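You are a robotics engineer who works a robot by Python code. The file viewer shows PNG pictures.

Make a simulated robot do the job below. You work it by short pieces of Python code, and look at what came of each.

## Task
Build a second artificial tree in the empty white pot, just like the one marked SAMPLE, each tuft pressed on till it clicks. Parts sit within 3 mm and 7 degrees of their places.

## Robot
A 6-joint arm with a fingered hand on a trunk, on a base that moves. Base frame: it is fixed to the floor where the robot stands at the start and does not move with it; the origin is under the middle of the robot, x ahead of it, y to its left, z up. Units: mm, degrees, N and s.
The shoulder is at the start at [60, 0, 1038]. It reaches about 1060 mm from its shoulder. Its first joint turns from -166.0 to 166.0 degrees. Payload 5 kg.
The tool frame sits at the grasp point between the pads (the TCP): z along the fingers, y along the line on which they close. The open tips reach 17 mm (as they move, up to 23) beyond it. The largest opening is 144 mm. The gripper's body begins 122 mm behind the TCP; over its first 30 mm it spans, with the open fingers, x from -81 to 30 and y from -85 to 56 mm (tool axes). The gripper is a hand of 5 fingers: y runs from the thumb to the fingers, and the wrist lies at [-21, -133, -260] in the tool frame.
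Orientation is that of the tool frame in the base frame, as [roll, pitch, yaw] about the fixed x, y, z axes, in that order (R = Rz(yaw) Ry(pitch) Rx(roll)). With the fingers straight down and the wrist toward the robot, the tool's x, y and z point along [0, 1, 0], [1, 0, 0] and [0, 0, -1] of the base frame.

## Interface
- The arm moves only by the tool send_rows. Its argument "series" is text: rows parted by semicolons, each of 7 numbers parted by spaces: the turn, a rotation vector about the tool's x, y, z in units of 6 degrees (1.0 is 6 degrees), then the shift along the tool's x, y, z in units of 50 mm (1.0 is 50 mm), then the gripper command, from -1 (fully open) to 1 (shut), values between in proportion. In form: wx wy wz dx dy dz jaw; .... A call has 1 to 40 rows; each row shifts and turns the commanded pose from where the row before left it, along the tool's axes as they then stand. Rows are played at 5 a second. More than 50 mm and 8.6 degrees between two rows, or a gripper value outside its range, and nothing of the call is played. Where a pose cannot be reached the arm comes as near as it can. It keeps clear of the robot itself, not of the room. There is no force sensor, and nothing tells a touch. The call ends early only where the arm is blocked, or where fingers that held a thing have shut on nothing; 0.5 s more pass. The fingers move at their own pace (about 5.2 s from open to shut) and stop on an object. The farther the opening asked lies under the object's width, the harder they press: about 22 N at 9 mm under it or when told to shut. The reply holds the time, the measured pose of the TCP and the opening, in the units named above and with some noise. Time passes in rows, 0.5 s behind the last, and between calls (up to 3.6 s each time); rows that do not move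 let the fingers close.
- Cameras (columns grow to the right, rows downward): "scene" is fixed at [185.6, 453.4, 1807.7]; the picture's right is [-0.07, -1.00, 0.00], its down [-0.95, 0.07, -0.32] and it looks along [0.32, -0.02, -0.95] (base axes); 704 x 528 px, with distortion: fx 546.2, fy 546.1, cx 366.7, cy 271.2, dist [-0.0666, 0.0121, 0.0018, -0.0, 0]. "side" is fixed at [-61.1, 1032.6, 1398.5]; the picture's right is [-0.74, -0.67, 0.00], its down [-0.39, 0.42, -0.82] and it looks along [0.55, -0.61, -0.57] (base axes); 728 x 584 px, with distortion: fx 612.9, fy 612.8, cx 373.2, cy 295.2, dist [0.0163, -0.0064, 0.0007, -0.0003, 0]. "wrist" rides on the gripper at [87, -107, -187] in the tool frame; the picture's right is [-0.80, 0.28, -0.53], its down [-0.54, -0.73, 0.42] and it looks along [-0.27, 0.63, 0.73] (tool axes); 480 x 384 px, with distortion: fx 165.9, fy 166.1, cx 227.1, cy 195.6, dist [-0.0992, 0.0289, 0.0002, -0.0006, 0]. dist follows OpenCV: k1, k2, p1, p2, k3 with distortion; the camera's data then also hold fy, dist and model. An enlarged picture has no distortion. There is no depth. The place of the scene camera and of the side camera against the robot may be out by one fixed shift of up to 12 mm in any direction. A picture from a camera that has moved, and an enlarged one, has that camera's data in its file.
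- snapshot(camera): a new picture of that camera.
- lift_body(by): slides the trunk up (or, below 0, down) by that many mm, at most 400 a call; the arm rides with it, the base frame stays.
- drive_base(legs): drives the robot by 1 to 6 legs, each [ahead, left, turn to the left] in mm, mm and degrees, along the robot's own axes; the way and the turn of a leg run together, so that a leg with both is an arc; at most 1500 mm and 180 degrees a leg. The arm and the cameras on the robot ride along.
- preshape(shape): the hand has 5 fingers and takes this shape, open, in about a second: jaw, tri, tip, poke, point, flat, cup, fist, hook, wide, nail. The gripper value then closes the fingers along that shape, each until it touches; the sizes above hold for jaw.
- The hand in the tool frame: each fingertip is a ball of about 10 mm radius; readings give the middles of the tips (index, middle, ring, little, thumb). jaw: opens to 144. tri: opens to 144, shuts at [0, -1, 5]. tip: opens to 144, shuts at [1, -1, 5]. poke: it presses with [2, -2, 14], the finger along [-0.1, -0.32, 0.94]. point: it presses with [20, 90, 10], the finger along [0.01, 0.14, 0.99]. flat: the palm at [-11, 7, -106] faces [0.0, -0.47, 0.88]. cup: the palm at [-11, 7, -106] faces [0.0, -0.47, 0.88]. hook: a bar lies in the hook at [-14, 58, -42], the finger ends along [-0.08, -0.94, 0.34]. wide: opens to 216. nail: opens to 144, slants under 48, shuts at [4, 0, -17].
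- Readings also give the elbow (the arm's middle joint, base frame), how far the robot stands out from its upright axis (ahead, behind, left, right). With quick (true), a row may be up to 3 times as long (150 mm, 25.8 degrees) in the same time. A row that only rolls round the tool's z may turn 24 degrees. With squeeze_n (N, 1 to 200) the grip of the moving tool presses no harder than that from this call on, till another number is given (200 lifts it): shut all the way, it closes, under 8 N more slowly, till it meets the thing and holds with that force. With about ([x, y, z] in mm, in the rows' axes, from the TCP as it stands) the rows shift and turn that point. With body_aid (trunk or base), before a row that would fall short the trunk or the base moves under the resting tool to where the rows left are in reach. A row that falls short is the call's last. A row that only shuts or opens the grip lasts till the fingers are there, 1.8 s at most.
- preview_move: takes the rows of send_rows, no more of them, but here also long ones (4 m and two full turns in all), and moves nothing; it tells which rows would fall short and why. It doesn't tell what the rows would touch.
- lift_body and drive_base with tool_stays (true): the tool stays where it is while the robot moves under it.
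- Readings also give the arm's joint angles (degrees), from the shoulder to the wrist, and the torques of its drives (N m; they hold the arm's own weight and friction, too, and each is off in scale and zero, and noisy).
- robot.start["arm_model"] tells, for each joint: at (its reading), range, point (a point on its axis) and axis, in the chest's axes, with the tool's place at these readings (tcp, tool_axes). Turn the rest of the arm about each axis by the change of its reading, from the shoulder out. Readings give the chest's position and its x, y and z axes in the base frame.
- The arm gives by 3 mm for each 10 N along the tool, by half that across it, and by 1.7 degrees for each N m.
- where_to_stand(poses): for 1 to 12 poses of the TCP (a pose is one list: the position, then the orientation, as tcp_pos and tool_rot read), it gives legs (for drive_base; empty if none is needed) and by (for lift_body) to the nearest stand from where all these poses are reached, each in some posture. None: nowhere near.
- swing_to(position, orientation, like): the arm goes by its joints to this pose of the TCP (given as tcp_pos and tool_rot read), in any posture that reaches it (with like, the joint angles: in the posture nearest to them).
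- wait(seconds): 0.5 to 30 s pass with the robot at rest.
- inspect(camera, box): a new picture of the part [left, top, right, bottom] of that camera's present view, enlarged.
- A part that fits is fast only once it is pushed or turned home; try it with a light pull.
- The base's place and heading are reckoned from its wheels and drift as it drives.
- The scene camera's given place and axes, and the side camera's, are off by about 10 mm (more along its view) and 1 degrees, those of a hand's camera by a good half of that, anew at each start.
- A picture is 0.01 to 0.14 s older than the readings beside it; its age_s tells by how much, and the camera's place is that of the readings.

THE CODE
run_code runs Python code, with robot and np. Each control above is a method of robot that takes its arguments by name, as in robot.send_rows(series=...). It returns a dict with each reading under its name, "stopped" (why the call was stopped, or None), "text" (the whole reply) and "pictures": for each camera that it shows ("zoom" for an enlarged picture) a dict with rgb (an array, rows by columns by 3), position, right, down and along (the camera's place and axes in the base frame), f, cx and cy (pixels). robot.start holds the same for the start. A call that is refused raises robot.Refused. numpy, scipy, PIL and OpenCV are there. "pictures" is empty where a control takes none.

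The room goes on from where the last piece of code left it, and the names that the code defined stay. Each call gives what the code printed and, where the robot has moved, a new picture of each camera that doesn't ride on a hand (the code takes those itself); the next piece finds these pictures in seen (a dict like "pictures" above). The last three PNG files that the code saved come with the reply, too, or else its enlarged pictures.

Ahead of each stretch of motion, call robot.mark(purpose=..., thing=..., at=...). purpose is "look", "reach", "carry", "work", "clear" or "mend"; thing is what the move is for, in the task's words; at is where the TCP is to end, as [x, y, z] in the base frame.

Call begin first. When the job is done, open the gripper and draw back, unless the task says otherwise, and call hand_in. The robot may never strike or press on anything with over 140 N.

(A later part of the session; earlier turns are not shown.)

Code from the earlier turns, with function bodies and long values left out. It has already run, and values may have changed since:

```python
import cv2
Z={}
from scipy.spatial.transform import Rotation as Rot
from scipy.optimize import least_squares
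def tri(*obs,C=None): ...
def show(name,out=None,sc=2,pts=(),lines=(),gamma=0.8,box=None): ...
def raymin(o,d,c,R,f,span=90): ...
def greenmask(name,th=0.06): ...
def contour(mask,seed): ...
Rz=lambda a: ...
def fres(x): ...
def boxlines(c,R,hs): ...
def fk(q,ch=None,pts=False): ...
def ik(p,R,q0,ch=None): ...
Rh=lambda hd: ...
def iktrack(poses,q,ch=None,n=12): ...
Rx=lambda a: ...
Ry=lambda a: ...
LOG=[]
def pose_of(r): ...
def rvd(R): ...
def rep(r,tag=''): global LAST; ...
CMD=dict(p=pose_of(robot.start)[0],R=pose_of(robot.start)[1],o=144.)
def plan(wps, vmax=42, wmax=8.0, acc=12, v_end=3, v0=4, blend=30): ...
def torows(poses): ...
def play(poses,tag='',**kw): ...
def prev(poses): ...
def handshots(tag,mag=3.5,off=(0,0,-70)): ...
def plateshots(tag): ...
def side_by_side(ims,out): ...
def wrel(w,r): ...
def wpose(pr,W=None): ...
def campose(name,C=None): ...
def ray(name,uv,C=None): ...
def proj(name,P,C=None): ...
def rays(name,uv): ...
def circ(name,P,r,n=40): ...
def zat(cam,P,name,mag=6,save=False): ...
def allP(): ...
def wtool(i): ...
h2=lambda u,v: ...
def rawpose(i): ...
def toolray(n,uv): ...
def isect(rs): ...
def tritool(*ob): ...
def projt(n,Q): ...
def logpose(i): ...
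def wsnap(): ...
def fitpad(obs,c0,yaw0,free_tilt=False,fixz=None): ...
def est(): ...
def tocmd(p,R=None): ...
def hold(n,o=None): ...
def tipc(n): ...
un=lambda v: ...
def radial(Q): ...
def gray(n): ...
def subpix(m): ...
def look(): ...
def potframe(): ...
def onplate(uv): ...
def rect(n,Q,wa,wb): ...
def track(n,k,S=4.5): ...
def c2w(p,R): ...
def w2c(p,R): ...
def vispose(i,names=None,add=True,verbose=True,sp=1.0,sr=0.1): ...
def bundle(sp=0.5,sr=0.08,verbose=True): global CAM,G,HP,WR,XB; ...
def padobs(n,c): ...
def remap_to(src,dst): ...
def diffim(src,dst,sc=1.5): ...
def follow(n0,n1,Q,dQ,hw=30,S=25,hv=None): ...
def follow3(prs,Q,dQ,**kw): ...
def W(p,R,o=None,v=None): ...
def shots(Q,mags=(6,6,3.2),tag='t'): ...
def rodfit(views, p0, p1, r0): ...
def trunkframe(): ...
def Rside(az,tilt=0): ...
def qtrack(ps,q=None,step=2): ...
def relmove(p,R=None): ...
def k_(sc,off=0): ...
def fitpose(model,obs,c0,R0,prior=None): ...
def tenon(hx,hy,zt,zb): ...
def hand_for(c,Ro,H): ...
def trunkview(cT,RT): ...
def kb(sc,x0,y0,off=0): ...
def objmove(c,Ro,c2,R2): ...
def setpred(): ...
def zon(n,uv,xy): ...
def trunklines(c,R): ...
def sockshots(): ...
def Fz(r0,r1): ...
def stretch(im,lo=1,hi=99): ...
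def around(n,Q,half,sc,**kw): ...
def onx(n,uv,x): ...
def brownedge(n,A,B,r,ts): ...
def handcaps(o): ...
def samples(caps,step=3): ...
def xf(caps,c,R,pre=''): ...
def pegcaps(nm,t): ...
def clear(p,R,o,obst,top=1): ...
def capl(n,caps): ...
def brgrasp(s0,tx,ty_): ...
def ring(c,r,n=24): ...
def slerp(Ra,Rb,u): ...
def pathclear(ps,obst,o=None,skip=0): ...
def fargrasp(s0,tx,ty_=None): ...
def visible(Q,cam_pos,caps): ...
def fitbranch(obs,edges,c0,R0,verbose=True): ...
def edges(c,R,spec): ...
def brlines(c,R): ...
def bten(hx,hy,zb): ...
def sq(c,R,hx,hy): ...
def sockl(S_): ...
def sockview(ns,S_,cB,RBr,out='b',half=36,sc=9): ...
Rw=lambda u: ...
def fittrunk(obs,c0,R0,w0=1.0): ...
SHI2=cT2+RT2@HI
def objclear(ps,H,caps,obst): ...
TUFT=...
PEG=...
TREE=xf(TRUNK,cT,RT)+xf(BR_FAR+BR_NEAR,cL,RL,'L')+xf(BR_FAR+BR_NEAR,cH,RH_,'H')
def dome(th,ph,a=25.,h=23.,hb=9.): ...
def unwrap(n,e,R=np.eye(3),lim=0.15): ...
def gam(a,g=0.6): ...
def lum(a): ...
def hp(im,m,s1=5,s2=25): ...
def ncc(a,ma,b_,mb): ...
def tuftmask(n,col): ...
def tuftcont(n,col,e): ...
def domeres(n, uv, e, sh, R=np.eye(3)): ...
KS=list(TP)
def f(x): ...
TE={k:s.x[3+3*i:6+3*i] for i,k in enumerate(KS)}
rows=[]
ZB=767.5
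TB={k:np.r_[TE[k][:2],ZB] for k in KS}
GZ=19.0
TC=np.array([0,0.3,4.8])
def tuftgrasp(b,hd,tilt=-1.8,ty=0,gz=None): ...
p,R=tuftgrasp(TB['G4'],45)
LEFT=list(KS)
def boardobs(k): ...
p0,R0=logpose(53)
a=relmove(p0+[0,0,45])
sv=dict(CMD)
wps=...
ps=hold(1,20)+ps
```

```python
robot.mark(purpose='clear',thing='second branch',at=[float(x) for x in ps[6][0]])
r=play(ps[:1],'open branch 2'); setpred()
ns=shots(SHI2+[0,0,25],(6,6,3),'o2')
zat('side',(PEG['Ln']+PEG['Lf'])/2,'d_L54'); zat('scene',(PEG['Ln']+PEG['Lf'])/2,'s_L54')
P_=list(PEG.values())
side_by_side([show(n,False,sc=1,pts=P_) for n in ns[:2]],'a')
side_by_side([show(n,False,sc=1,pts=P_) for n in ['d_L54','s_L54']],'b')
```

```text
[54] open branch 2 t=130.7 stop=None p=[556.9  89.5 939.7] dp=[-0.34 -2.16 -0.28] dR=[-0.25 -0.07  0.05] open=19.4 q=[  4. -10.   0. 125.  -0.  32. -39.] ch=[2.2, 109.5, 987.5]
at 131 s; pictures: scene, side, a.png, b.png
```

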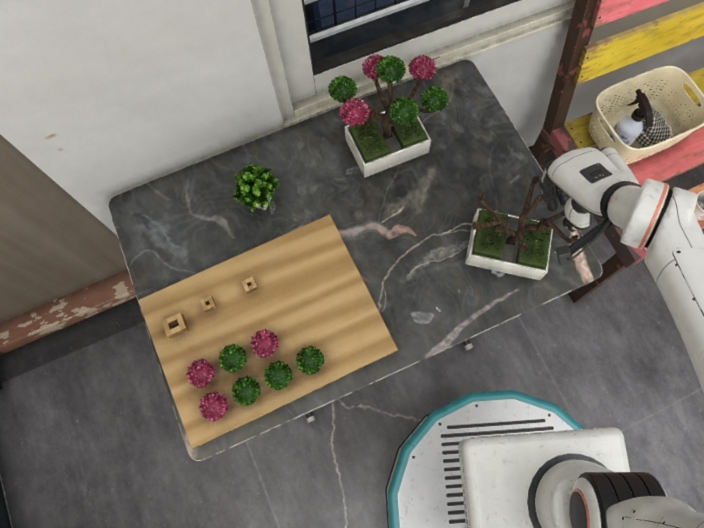

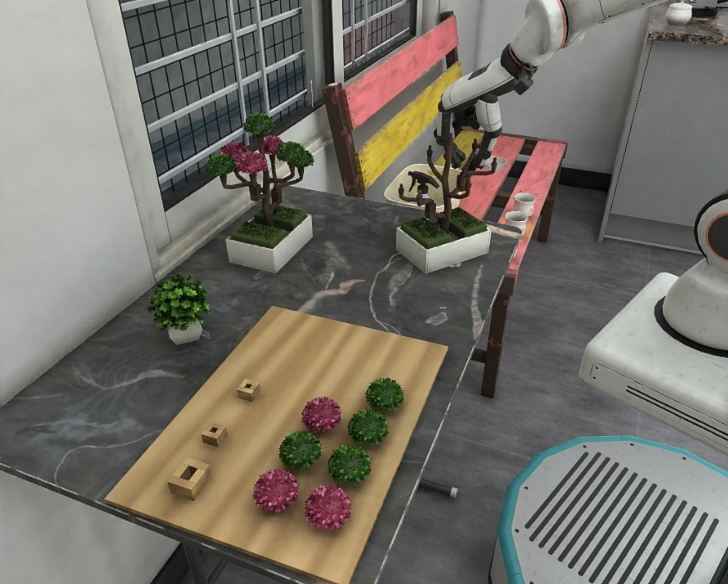

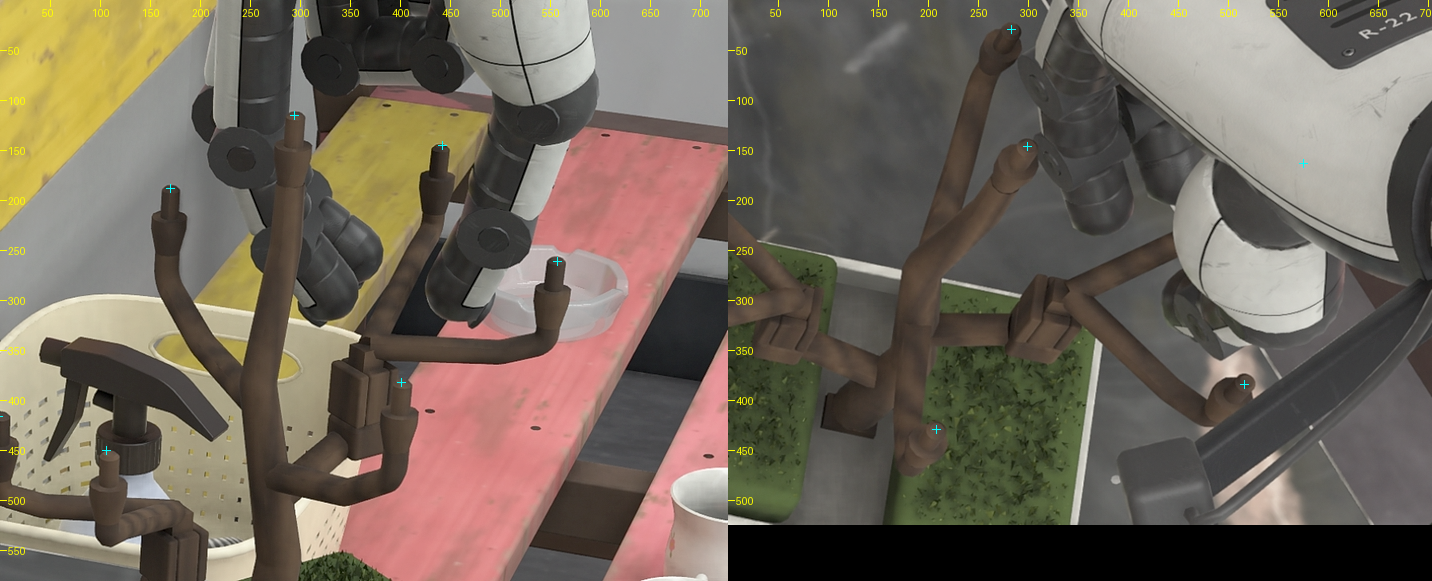

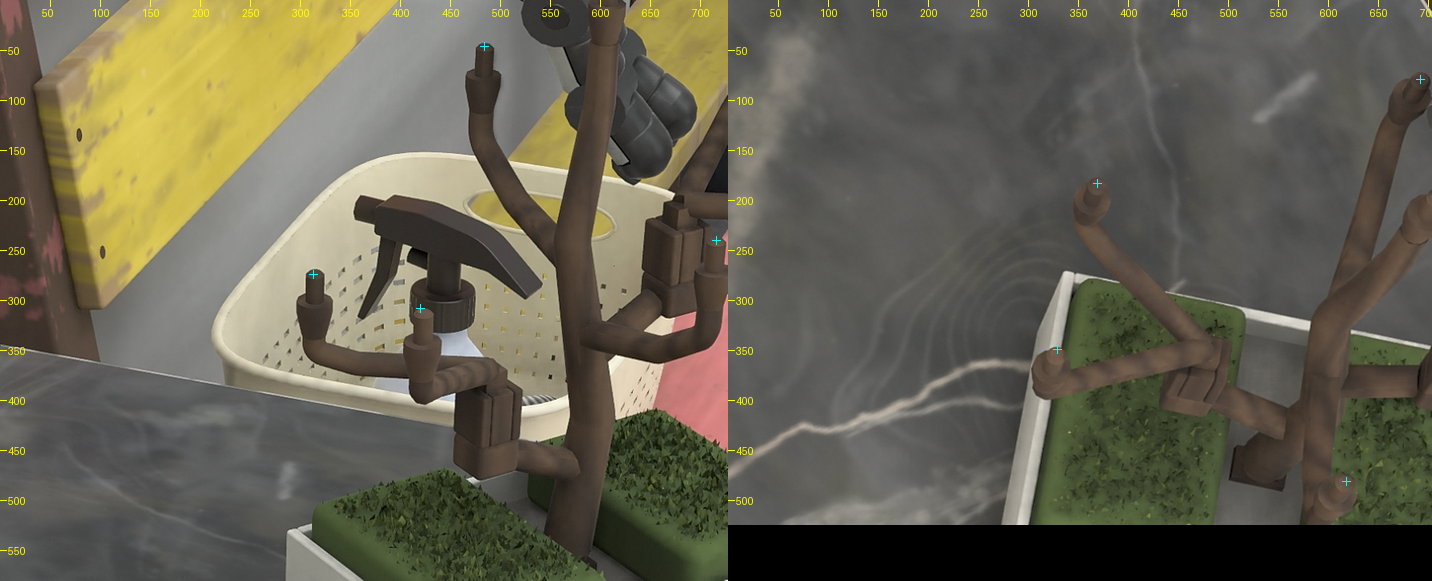

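```python
robot.mark(purpose='reach',thing='green tuft',at=[float(x) for x in ps[-1][0]])
r=play(ps[1:],'at G4'); look()
p,R=logpose(len(LOG)-1); print('tuft in tool',R.T@(TB['G4']+[0,0,GZ]-p))
nsA=shots(TE['G4'],(6,6,4),'a')
def tuftlines(b,R=np.eye(3)):
    return [ring(np.zeros(3),6.4)@R.T+b,ring(np.array([0,0,19.4]),26.8)@R.T+b,np.array([[0,0,0],[0,0,42.]])@R.T+b]
L=tuftlines(TB['G4'])
side_by_side([show(nsA[0],False,sc=1,lines=L),show(nsA[2],False,sc=1.5,lines=L)],'a')
zat('scene',PEG['Ln'],'s_Ln55'); zat('side',PEG['Ln'],'d_Ln55')
side_by_side([around(n,PEG['Ln'],40,6,pr=True,pts=[PEG['Ln']]) for n in ['d_L54','d_Ln55','s_Ln55']],'b')
```

```text
[55] at G4 t=136.4 stop=None p=[347.  562.6 792.5] dp=[ 1.64 -3.15  0.32] dR=[-0.21 -0.05 -0.2 ] open=60.7 q=[-60.   9.   0. 130. -72.  11.  77.] ch=[1.2, 110.5, 987.4]
    vis[55] [346.84 562.48 792.28] -pred [-1.27  0.3   0.99  0.02 -0.08 -0.05] sq1:1.5 sq2:0.5 sq3:0.5 sq4:0.6 sslot:0.3 stext:0.3 dq1:2.2 dq2:0.3 dq3:0.5 dq4:2.3 dslot:0.5 dtext:0.4 dx1:1.9 dr2:1.5
tuft in tool [-1.11  0.95  5.81]
d_L54 origin 273 234 sc 6
d_Ln55 origin 323 249 sc 6
s_Ln55 origin 308 227 sc 6
at 136 s; pictures: scene, side, a.png, b.png
```

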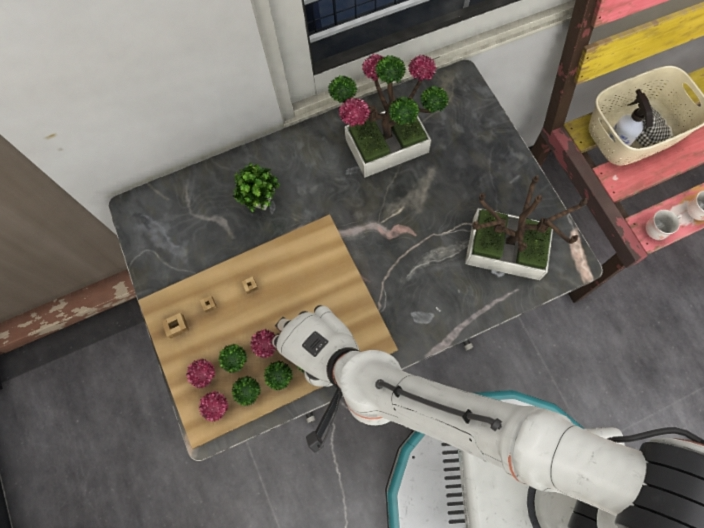

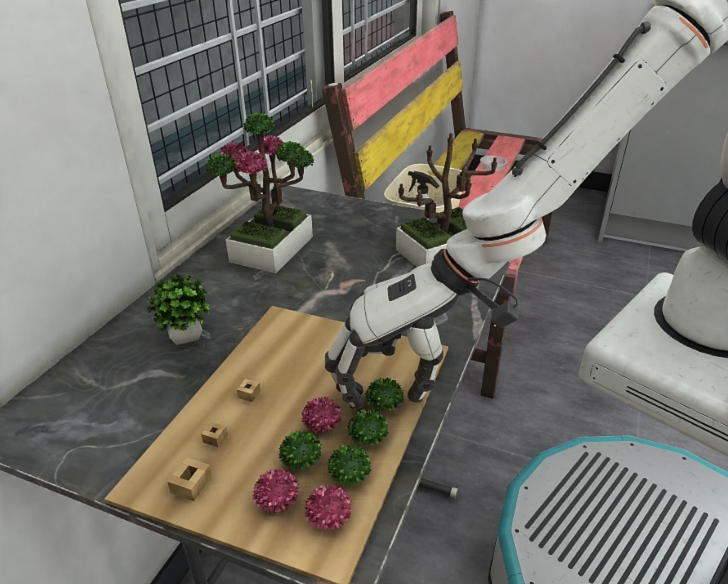

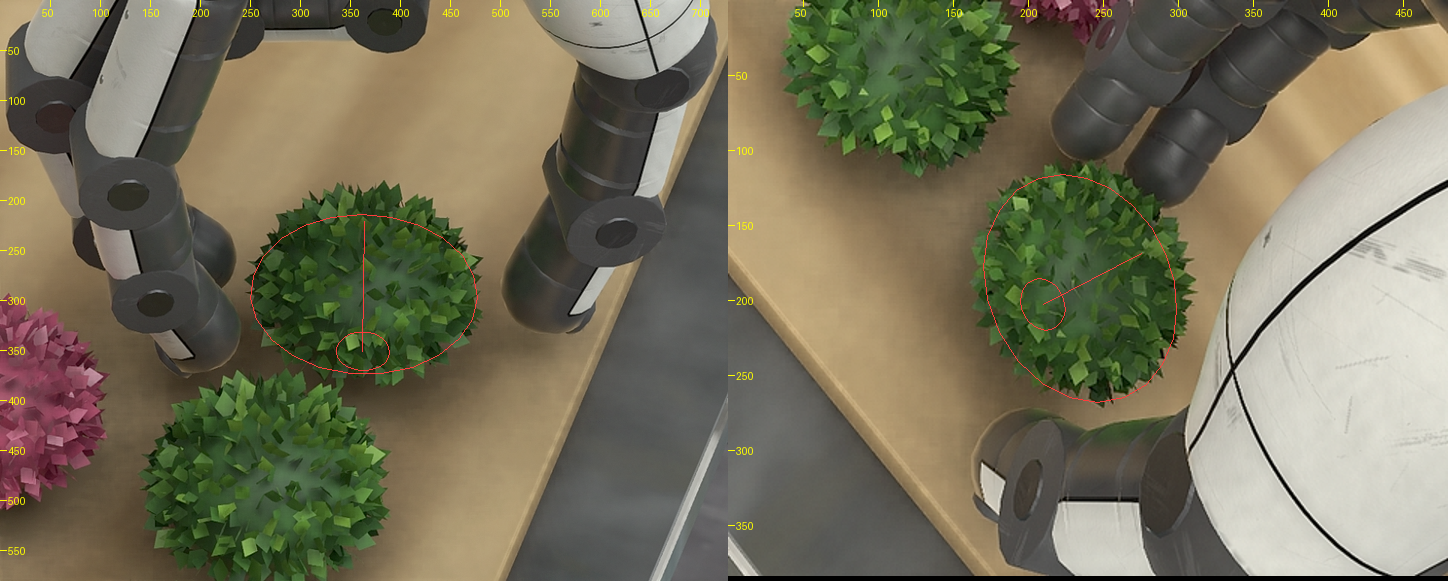

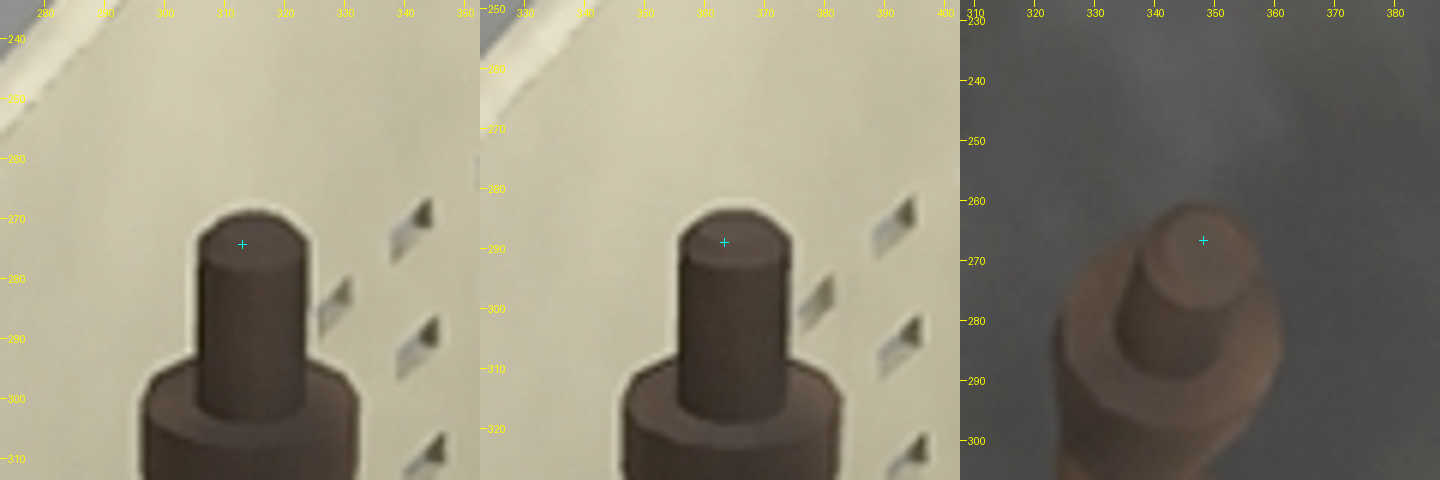

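```python
EQ=np.array([0,0,19.4])
def domehit(n,uv,b,R,sh=(25.5,22.,11.)):
    o=campose(n)[0]; d=rays(n,uv); d=d[1] if isinstance(d,tuple) else d
    o=R.T@(o-b)-EQ; d=d@R; res=np.full((len(d),3),np.nan); cs=np.zeros(len(d))
    for hh,sg in ((sh[2],-1),(sh[1],1)):
        S=np.array([1/sh[0],1/sh[0],1/hh]); o2=o*S; d2=d*S
        A=(d2*d2).sum(1); B=d2@o2; C=o2@o2-1; D=B*B-A*C
        t=(-B-np.sqrt(np.maximum(D,0)))/A; q=o+t[:,None]*d
        ok=(D>0)&(q[:,2]*sg>=0); res[ok]=q[ok]; cs[ok]=np.sqrt(np.maximum(D,0)/A)[ok]
    return res+EQ,cs
def nrm(n):
    g=np.log(lum(Z[n]['rgb'])+8); g=cv2.GaussianBlur(g,(0,0),0.8); return g
def tuftmatch(n0,pose0,n1,pose1,col,hw=11,S=8,th=0.6,step=9):
    # warp n0 into n1's view over the dome, then match patches
    c=proj(n1,pose1[0]+pose1[1]@(EQ+[0,0,4])); rad=int(32*Z[n1]['f']/np.linalg.norm(campose(n1)[0]-pose1[0]-EQ))+S
    x0,y0=int(c[0])-rad,int(c[1])-rad
    yy,xx=np.mgrid[y0:y0+2*rad,x0:x0+2*rad]; uv=np.c_[xx.ravel(),yy.ravel()].astype(float)
    Q,cs=domehit(n1,uv,*pose1); ok=~np.isnan(Q[:,0]); Q0=np.where(ok[:,None],Q,0)
    u0=proj(n0,Q0@pose0[1].T+pose0[0]).reshape(2*rad,2*rad,2).astype(np.float32)
    v0=pose0[1].T@(campose(n0)[0]-pose0[0]); v0/=np.linalg.norm(v0); nn=(Q0-EQ); nn/=np.linalg.norm(nn,axis=1)[:,None]
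    ok&=(nn@v0>0.3)&(cs>0.3)
    A=cv2.remap(nrm(n0),u0[...,0],u0[...,1],cv2.INTER_CUBIC); mA=cv2.remap(tuftmask(n0,col[0]),u0[...,0],u0[...,1],cv2.INTER_NEAREST)*ok.reshape(A.shape)
    fx,fy=xx.astype(np.float32),yy.astype(np.float32)
    Bm=cv2.remap(nrm(n1),fx,fy,cv2.INTER_NEAREST); mB=cv2.remap(tuftmask(n1,col[-1]),fx,fy,cv2.INTER_NEAREST)
    Q=Q.reshape(2*rad,2*rad,3); out=[]
    for y in range(hw+S,2*rad-hw-S,step):
        for x in range(hw+S,2*rad-hw-S,step):
            sl=np.s_[y-hw:y+hw+1,x-hw:x+hw+1]
            if mA[sl].mean()<0.97 or mB[sl].mean()<0.93 or np.isnan(Q[y,x,0]): continue
            M=cv2.matchTemplate(Bm[y-hw-S:y+hw+S+1,x-hw-S:x+hw+S+1],A[sl],cv2.TM_CCOEFF_NORMED)
            j,i=np.unravel_index(np.argmax(M),M.shape)
            if M[j,i]<th or min(i,j)==0 or max(i,j)==2*S: continue
            dx=0.5*(M[j,i-1]-M[j,i+1])/(M[j,i-1]-2*M[j,i]+M[j,i+1]); dy=0.5*(M[j-1,i]-M[j+1,i])/(M[j-1,i]-2*M[j,i]+M[j+1,i])
            out.append(np.r_[Q[y,x],x0+x+i-S+dx,y0+y+j-S+dy,M[j,i]])
    return np.array(out).reshape(-1,6)
def tuftfit(pairs,pose,col,it=3,S0=14,wr=0.02,pr=True,**kw):
    b,R=pose
    for k in range(it):
        Ms=[tuftmatch(n0,p0,n1,(b,R),col,S=S0 if k==0 else 6,**kw) for n0,p0,n1 in pairs]
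        def f(x):
            R2=Rot.from_rotvec(np.radians(x[3:])).as_matrix()@R; e=b+R@EQ+x[:3]
            return np.concatenate([(proj(p_[2],(M[:,:3]-EQ)@R2.T+e)-M[:,3:5]).ravel() for p_,M in zip(pairs,Ms) if len(M)]+[wr*x])
        s=least_squares(f,np.zeros(6),loss='cauchy',f_scale=1.5 if k==0 else 0.7); x=s.x
        e=b+R@EQ+x[:3]; R=Rot.from_rotvec(np.radians(x[3:])).as_matrix()@R; b=e-R@EQ
    if pr: print('tuftfit n',[len(M) for M in Ms],'med',round(float(np.median(np.abs(s.fun))),2),'d foot',b-pose[0],'d eq',e-pose[0]-pose[1]@EQ,'rot',rvd(R@pose[1].T))
    return b,R
I3=np.eye(3); k='G4'; P0=(TB[k],I3)
tuftfit([('d2_G4',P0,nsA[0]),('s2_G4',P0,nsA[2])],P0,'G')
pt,Rt=tuftgrasp(TB[k],45); t=relmove(pt)
ps=[(t[0],CMD['R'].copy(),54)]; ps+= [(t[0],CMD['R'].copy(),0)]*2
r=play(ps,'grip G4',squeeze_n=10); look()
print(np.array(r['fingertips'])[[0,1,4]])
nsB=shots(TE[k],(6,6,4),'b')
P1=tuftfit([(nsA[0],P0,nsB[0]),(nsA[2],P0,nsB[2])],P0,'G')
L=tuftlines(*P1)
side_by_side([show(nsB[0],False,sc=1,lines=L),show(nsB[2],False,sc=1.5,lines=L)],'a')
```

```text
tuftfit n [256, 35] med 0.14 d foot [-0.82  0.82  1.02] d eq [-0.78  0.81  1.02] rot [ 0.04  0.14 -0.1 ]
[56] grip G4 t=138.3 stop=None p=[348.2 560.2 789.5] dp=[ 1.57 -5.25 -1.69] dR=[-0.21 -0.05 -0.2 ] open=49.1 q=[-59.   9.   0. 130. -73.  11.  78.] ch=[1.1, 110.5, 987.3]
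Traceback (most recent call last):
  File "code24", line 35, in vispose
    t=track(n,k)
  File "code24", line 20, in track
    Q=HP[k]; o,_=toolray(n,(0,0))
                 ~~~~~~~^^^^^^^^^
  File "code20", line 25, in toolray
    o,d=ray(n,uv); p,R=logpose(Z[n]['log']); return R.T@(o-p),R.T@d
        ~~~^^^^^^
  File "code19", line 17, in ray
    pos,R=campose(name,C); d=R.T@np.append(nrm(name,uv),1); return pos,d/np.linalg.norm(d)
                                           ~~~^^^^^^^^^
TypeError: nrm() takes 1 positional argument but 2 were given
at 138 s; pictures: scene, side, 431_zoom.png, 432_zoom.png
```

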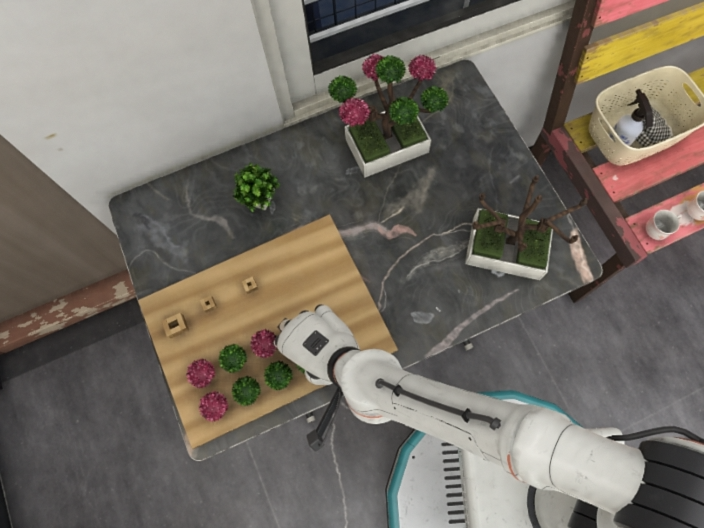

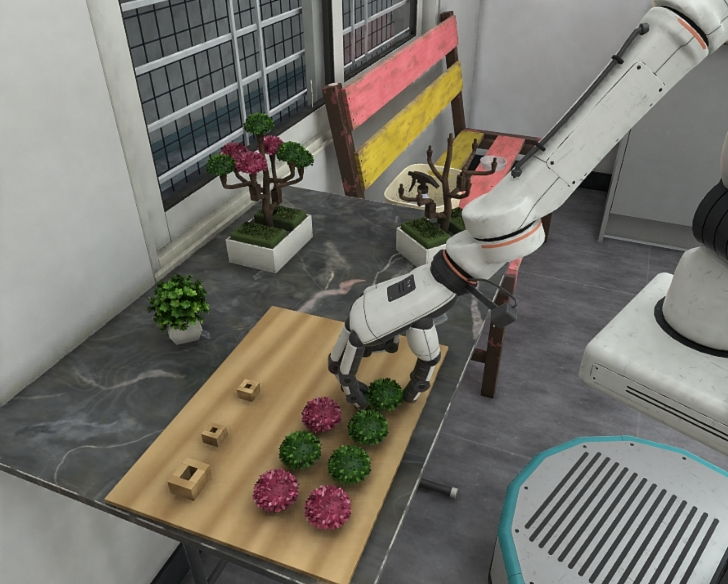

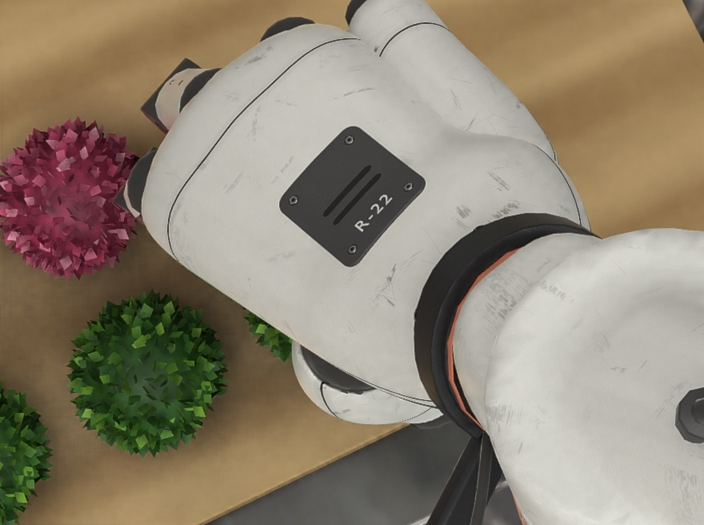

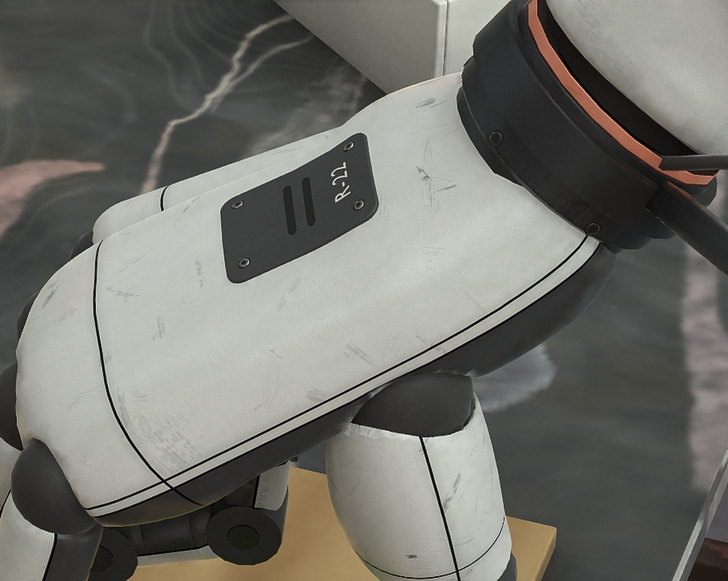

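```python
logim=nrm
import types
tuftmatch=types.FunctionType(tuftmatch.__code__.replace(co_names=tuple('logim' if n=='nrm' else n for n in tuftmatch.__code__.co_names)),globals(),'tuftmatch',tuftmatch.__defaults__)
def nrm(name,uv):
    p=Z[name]; return (np.asarray(uv,float)-[p['cx'],p['cy']])/p['f']
print(ray('d2_G4',(100,200))[1]-np.array(rays('d2_G4',[(100,200)])[1] if isinstance(rays('d2_G4',[(100,200)]),tuple) else rays('d2_G4',[(100,200)])))
import dis
used={}
def gl(co):
    s=set(i.argval for i in dis.get_instructions(co) if i.opname=='LOAD_GLOBAL')
    for c in co.co_consts:
        if isinstance(c,types.CodeType): s|=gl(c)
    return s
for n_,f_ in list(globals().items()):
    if isinstance(f_,types.FunctionType) and f_.__code__.co_filename.startswith('code') and int(f_.__code__.co_filename[4:])<77:
        for g_ in gl(f_.__code__): used.setdefault(g_,[]).append(n_)
import builtins
print(sorted(g for g in used if not hasattr(builtins,g)))
mine='hp lum ncc dome gam SH KS CON TE TB TC ZB EQ I3 P0 P1 C2 PEG TUFT LEFT NU UP UN refs rows f s b a d w k t X L GZ RL RB BH TM2 sv ims obs ns'.split()
print({m:used[m] for m in mine if m in used})
```

```text
[[0. 0. 0.]]
['AM', 'AP', 'AX', 'BM', 'CAM', 'CAM0', 'CH', 'CH0', 'CMD', 'DP', 'EA', 'EB', 'F', 'F2', 'FA', 'FAZ', 'FD', 'FSL', 'G', 'GC', 'HF', 'HI', 'HN', 'HP', 'HREF', 'Image', 'ImageDraw', 'JI', 'K0', 'LAST', 'LEVEL', 'LO', 'LOG', 'NP_', 'P', 'PAD', 'PC', 'PLATE', 'POSESRC', 'PY', 'Q0', 'QF', 'QT', 'QW', 'RD', 'RES', 'RODS', 'Rc', 'Rgw', 'Rh', 'Rot', 'Rrpy', 'Rx', 'Ry', 'Rz', 'TA', 'TIE', 'TIPS', 'TM', 'TOFF', 'W0', 'WR', 'XB', 'Z', 'around', 'boxlines', 'brownedge', 'c2w', 'campose', 'cen', 'circ', 'clear', 'contour', 'crops', 'cv2', 'est', 'fk', 'follow', 'fullpx', 'gray', 'greenmask', 'h', 'handcaps', 'handshots',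 'ik', 'isect', 'least_squares', 'logpose', 'mkC', 'np', 'nrm', 'obs1', 'obs2', 'onz', 'orth', 'pose_of', 'proj', 'projt', 'rawpose', 'ray', 'raymin', 'rays', 'rect', 'relmove', 'remap_to', 'rep', 'ring', 'robot', 'rvd', 'samples', 'sdf_box', 'shots', 'show', 'side_by_side', 'slerp', 'sockl', 'sq', 'subpix', 'toolray', 'torows', 'track', 'track_old', 'tri', 'un', 'vispose', 'w2c', 'wpose', 'wsnap', 'wtool', 'xf', 'zat', 'zoom']
{}
at 138 s; pictures: none, as the robot has not moved
```

```python
look()
print(np.array(LAST['fingertips'])[[0,1,4]])
k='G4'; P0=(TB[k],I3)
nsB=shots(TE[k],(6,6,4),'b')
P1=tuftfit([(nsA[0],P0,nsB[0]),(nsA[2],P0,nsB[2])],P0,'G')
L=tuftlines(*P1)
side_by_side([show(nsB[0],False,sc=1,lines=L),show(nsB[2],False,sc=1.5,lines=L)],'a')
for n0,n1 in [('d2_G4',nsA[0]),('s2_G4',nsA[2]),('d2_G4',nsA[2])]:
    M=tuftmatch(n0,P0,n1,P0,'G'); print(len(M),np.median(M[:,3:5]-proj(n1,M[:,:3]+P0[0]),axis=0))
```

```text
vis[56] [348.46 561.7  790.25] -pred [-0.92 -0.18 -0.06  0.04 -0.06 -0.04] sq1:1.6 sq2:0.7 sq3:0.6 sq4:0.7 sslot:0.4 stext:0.4 dq1:2.3 dq2:0.2 dq3:0.6 dq4:2.4 dslot:0.6 dtext:0.5 dx1:1.6 dr2:2.1
[[ 12.5  34.3   4.9]
 [-12.2  32.7   5.3]
 [ -0.8 -33.7   4.2]]
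tuftfit n [263, 122] med 0.19 d foot [ 0.28 -0.38  0.01] d eq [0.38 0.02 0.01] rot [-1.16  0.29 -0.34]
255 [ 0.03 -0.01]
43 [-5.86 -2.71]
35 [-1.79 -0.24]
at 138 s; pictures: a.png
```

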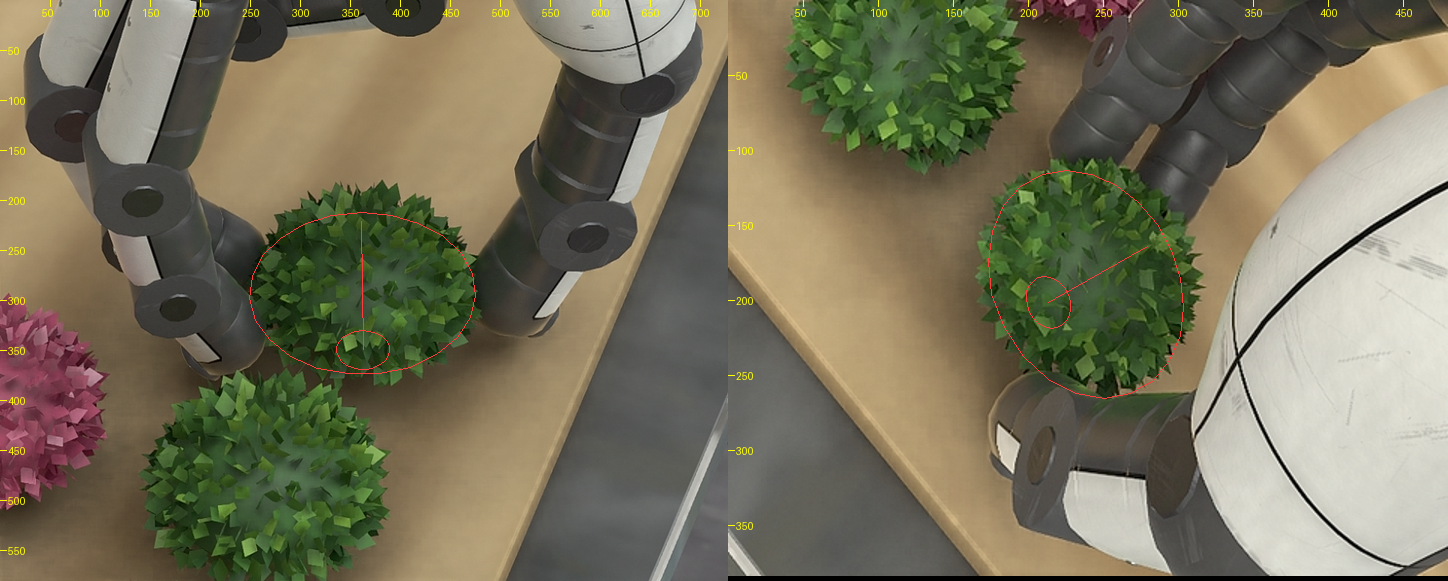

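```python
def pegtri(dn,duv,sn,suv,P):
    # duv: middle column and top row of the outline (side); suv: centre of the r=3 circle (scene)
    o=campose(dn)[0]; el=np.arcsin((o-P)[2]/np.linalg.norm(o-P)); s=Z[dn]['f']/np.linalg.norm(o-P)
    du=np.array(duv,float)+[0,2*s*np.sin(el)]
    su=np.array(suv,float)+proj(sn,P)-proj(sn,P-[0,0,1])
    X,e=tri((dn,du),(sn,su)); print('peg',X,'err',round(float(e),2),'d',X-P); return X
PG={}
PG['Ln']=pegtri('d_Ln55',(365.1,283.2),'s_Ln55',(347.4,269.1),PEG['Ln'])
p0,R0=logpose(56); TH=(R0.T@(P1[0]-p0),R0.T@P1[1])
def upright(H,hd,ax=np.array([0,0,1.])):
    # tuft orientation with its axis along ax and the hand at this heading
    Ro=Rh(hd)@H[1]; z=Ro[:,2]; v=np.cross(z,ax)
    return Rot.from_rotvec(v/np.linalg.norm(v)*np.arctan2(np.linalg.norm(v),z@ax)).as_matrix()@Ro
Ro=upright(TH,30); ph,Rhh=hand_for(PG['Ln']+[0,0,6],Ro,TH)
a=relmove(p0+[0,0,10])
wps=[(a[0],None,None,6),W(p0+[0,0,60],R0),W(ph+[-35,60,60],Rhh),W(ph+[0,0,40],Rhh),W(ph,Rhh)]
ps=plan(wps,blend=30); prev(ps); pathclear(ps,TREE+boardobs('G4'),o=50); objclear(ps,TH,TUFT,TREE+boardobs('G4'))
qtrack(ps)
```

```text
peg [614.4  221.51 915.56] err 0.01 d [-1.14  0.51  1.63]
18 every row is in reach
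fingertips at the last pose, as now bent (base frame): [[635.0, 249.0, 942.0], [646.0, 228.0, 941.0], [616.0, 183.0, 1031.0], [624.0, 169.0, 1039.0], [582.0, 205.0, 939.0]]
[(0, 16.1, 'idx0', 'G3tu3'), (1, 17.2, 'idx0', 'G3tu3'), (2, 23.2, 'idx0', 'G3tu3'), (15, 27.2, 'th1', 'topcol'), (16, 24.8, 'th1', 'topcol'), (17, 22.7, 'th2', 'toppeg')]
[(0, 17.9, 'tu3', 'G3tu2'), (1, 19.0, 'tu3', 'G3tu2'), (2, 24.7, 'tu2', 'G3tu3'), (3, 42.4, 'tu2', 'G3tu3'), (13, 57.1, 'tu1', 'Lfarpeg'), (14, 54.0, 'tu0', 'Lfarpeg'), (15, 34.4, 'neck', 'Lnearpeg'), (16, 14.6, 'neck', 'Lnearpeg'), (17, 5.9, 'neck', 'Lnearpeg')]
0 [347. 565. 797.] [-60.   9. 129. -69.  12.  74.] 0.0 dq 4.0 wrist [ 262.  451. 1053.]
2 [346. 565. 819.] [-60.   6. 128. -55.  14.  59.] 0.0 dq 10.0 wrist [ 261.  450. 1075.]
4 [366. 541. 864.] [-56.  -0. 128. -35.  18.  34.] 0.0 dq 12.0 wrist [ 278.  427. 1120.]
6 [414. 482. 897.] [-46.  -6. 129. -16.  21.  10.] 0.0 dq 12.0 wrist [ 320.  373. 1151.]
8 [462. 423. 929.] [-35.  -9. 127.  -3.  26. -12.] 0.0 dq 10.0 wrist [ 362.  318. 1183.]
10 [510. 365. 961.] [-25.  -9. 123.   5.  32. -27.] 0.0 dq 7.0 wrist [ 404.  264. 1214.]
12 [558. 306. 993.] [-15.  -7. 116.   9.  39. -38.] 0.0 dq 5.0 wrist [ 446.  210. 1246.]
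14 [601. 241. 990.] [ -6.  -2. 112.  16.  43. -52.] 0.0 dq 8.0 wrist [ 487.  148. 1243.]
16 [611. 224. 953.] [ -3.   1. 114.  23.  39. -59.] 0.0 dq 3.0 wrist [ 497.  130. 1206.]
17 [611. 224. 945.] [ -3.   1. 114.  24.  38. -60.] 0.0 dq 1.0 wrist [ 497.  130. 1197.]
at 138 s; pictures: scene, side
```

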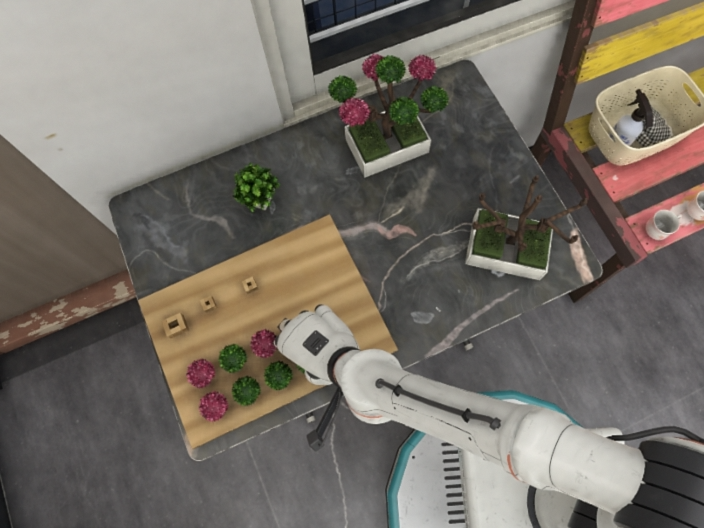

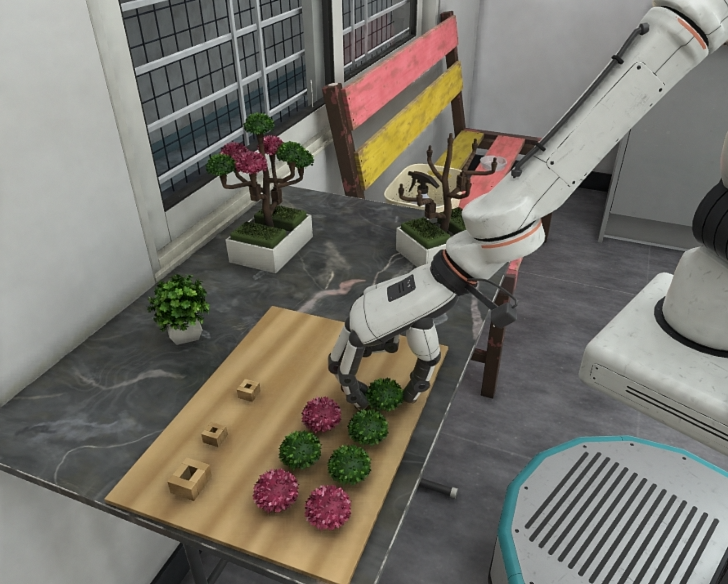

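```python
robot.mark(purpose='carry',thing='green tuft',at=[float(x) for x in ps[-1][0]])
r=play(ps[:3],'lift G4',squeeze_n=10); look()
def held(H):
    p,R=logpose(len(LOG)-1); return p+R@H[0],R@H[1]
Pe=held(TH); nsC=shots(Pe[0]+EQ,(6,6,4),'c')
P2=tuftfit([(nsB[0],P1,nsC[0]),(nsB[2],P1,nsC[2])],Pe,'G')
P2w=tuftfit([(nsB[2],P1,nsC[2])],Pe,'G')
L=tuftlines(*P2)
side_by_side([show(nsC[0],False,sc=1,lines=L),show(nsC[2],False,sc=1.5,lines=L)],'a')
```

```text
[57] lift G4 t=139.4 stop=None p=[345.2 562.7 819.6] dp=[-1.12 -2.65  0.2 ] dR=[-0.3  -0.1  -0.18] open=49.1 q=[-60.   6.   0. 129. -55.  14.  59.] ch=[1.1, 110.5, 987.3]
    vis[57] [346.29 562.37 819.04] -pred [-2.76  0.56  0.53  0.02 -0.1  -0.04] sq1:1.9 sq2:0.9 sq3:0.8 sq4:0.9 sslot:0.7 stext:0.6 dq1:2.5 dq2:0.3 dq3:0.8 dq4:2.6 dslot:0.8 dtext:0.8 dx1:1.7 dr2:2.1
tuftfit n [277, 123] med 0.13 d foot [-0.05  0.   -0.06] d eq [-0.08 -0.06 -0.06] rot [ 0.18 -0.07  0.06]
tuftfit n [122] med 0.07 d foot [-0.53  0.04  0.19] d eq [-0.46 -0.04  0.19] rot [0.23 0.21 0.22]
at 139 s; pictures: scene, side, a.png
```

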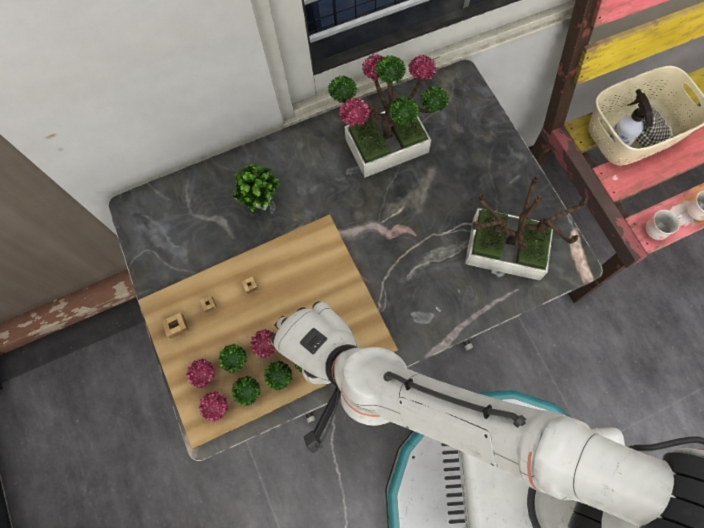

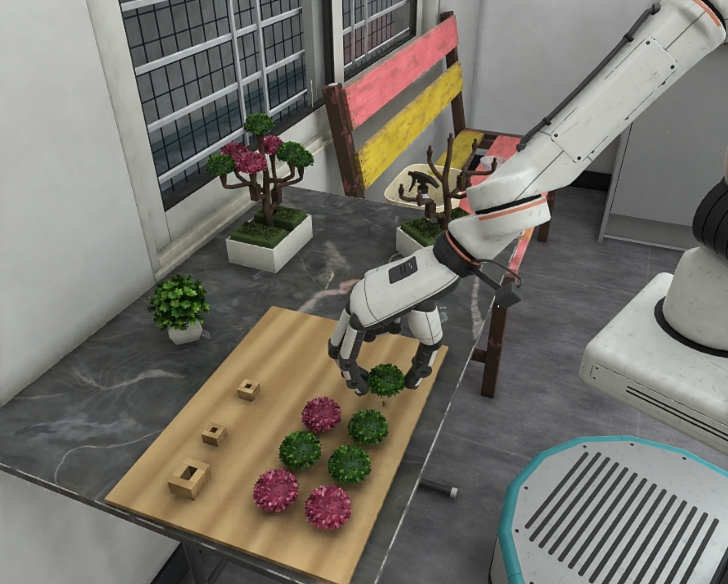

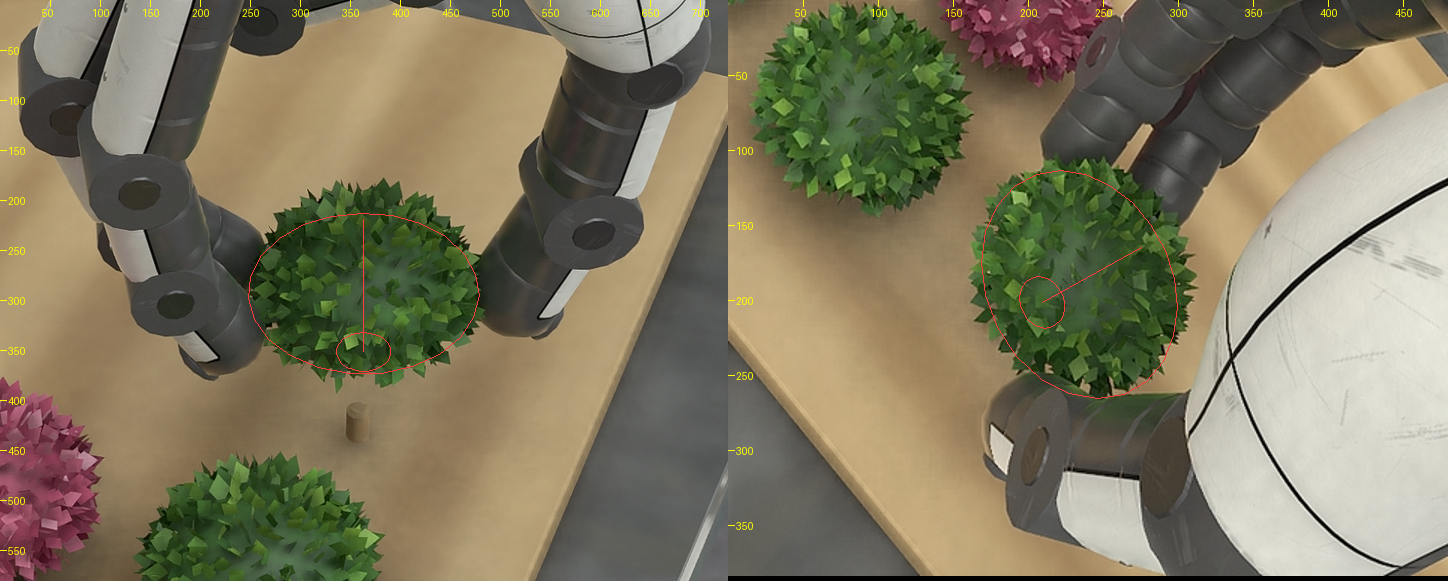

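```python
p0,R0=logpose(57); TH=(R0.T@(P2[0]-p0),R0.T@P2[1])
r=play(ps[3:],'G4 over peg',squeeze_n=10); look()
Pe=held(TH); nsD=shots(Pe[0]+EQ,(6,6,4),'c')
P3w=tuftfit([(nsC[2],P2,nsD[2])],Pe,'G')
print(Pe[0]-PG['Ln'],rvd(Pe[1]))
L=tuftlines(*Pe)
side_by_side([show(nsD[0],False,sc=1,lines=L,pts=[PG['Ln']]),show(nsD[1],False,sc=1,lines=L,pts=[PG['Ln']])],'a')
zat('side',TB['G4'],'d_pin'); zat('scene',TB['G4'],'s_pin')
Lp=[ring(TB['G4'],2.8),ring(TB['G4']+[0,0,8],2.8)]
side_by_side([around(n,TB['G4']+[0,0,4],30,9,pr=True,lines=Lp) for n in ['d_pin','s_pin']],'b')
side_by_side([around(nsD[0],PG['Ln']+[0,0,3],(45,55),7,pr=True,lines=l_,gamma=0.55) for l_ in ([],L[:1])],'c')
```

```text
[58] G4 over peg t=143.4 stop=None p=[611.3 222.8 946. ] dp=[ 0.1  -1.34  1.47] dR=[-0.23 -0.15 -0.11] open=49.1 q=[ -3.   1.   0. 114.  24.  38. -61.] ch=[1.9, 109.4, 987.9]
    vis[58] [613.63 221.82 944.76] -pred [-0.19  1.06  0.48 -0.04 -0.07  0.02] sq1:0.8 sq2:0.8 sq3:0.2 sq4:1.3 sslot:0.2 stext:0.4 dx1:0.3 dr2:0.7
tuftfit n [123] med 0.07 d foot [ 0.13 -0.05 -0.09] d eq [ 0.1  -0.02 -0.09] rot [-0.09 -0.08 -0.13]
[-0.21  1.06  6.42] [  0.14  -0.17 -15.22]
d_pin origin 333 249 sc 9
s_pin origin 323 229 sc 9
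d_c58 origin 318 302 sc 7
d_c58 origin 318 302 sc 7
at 143 s; pictures: scene, side, a.png, b.png, c.png
```

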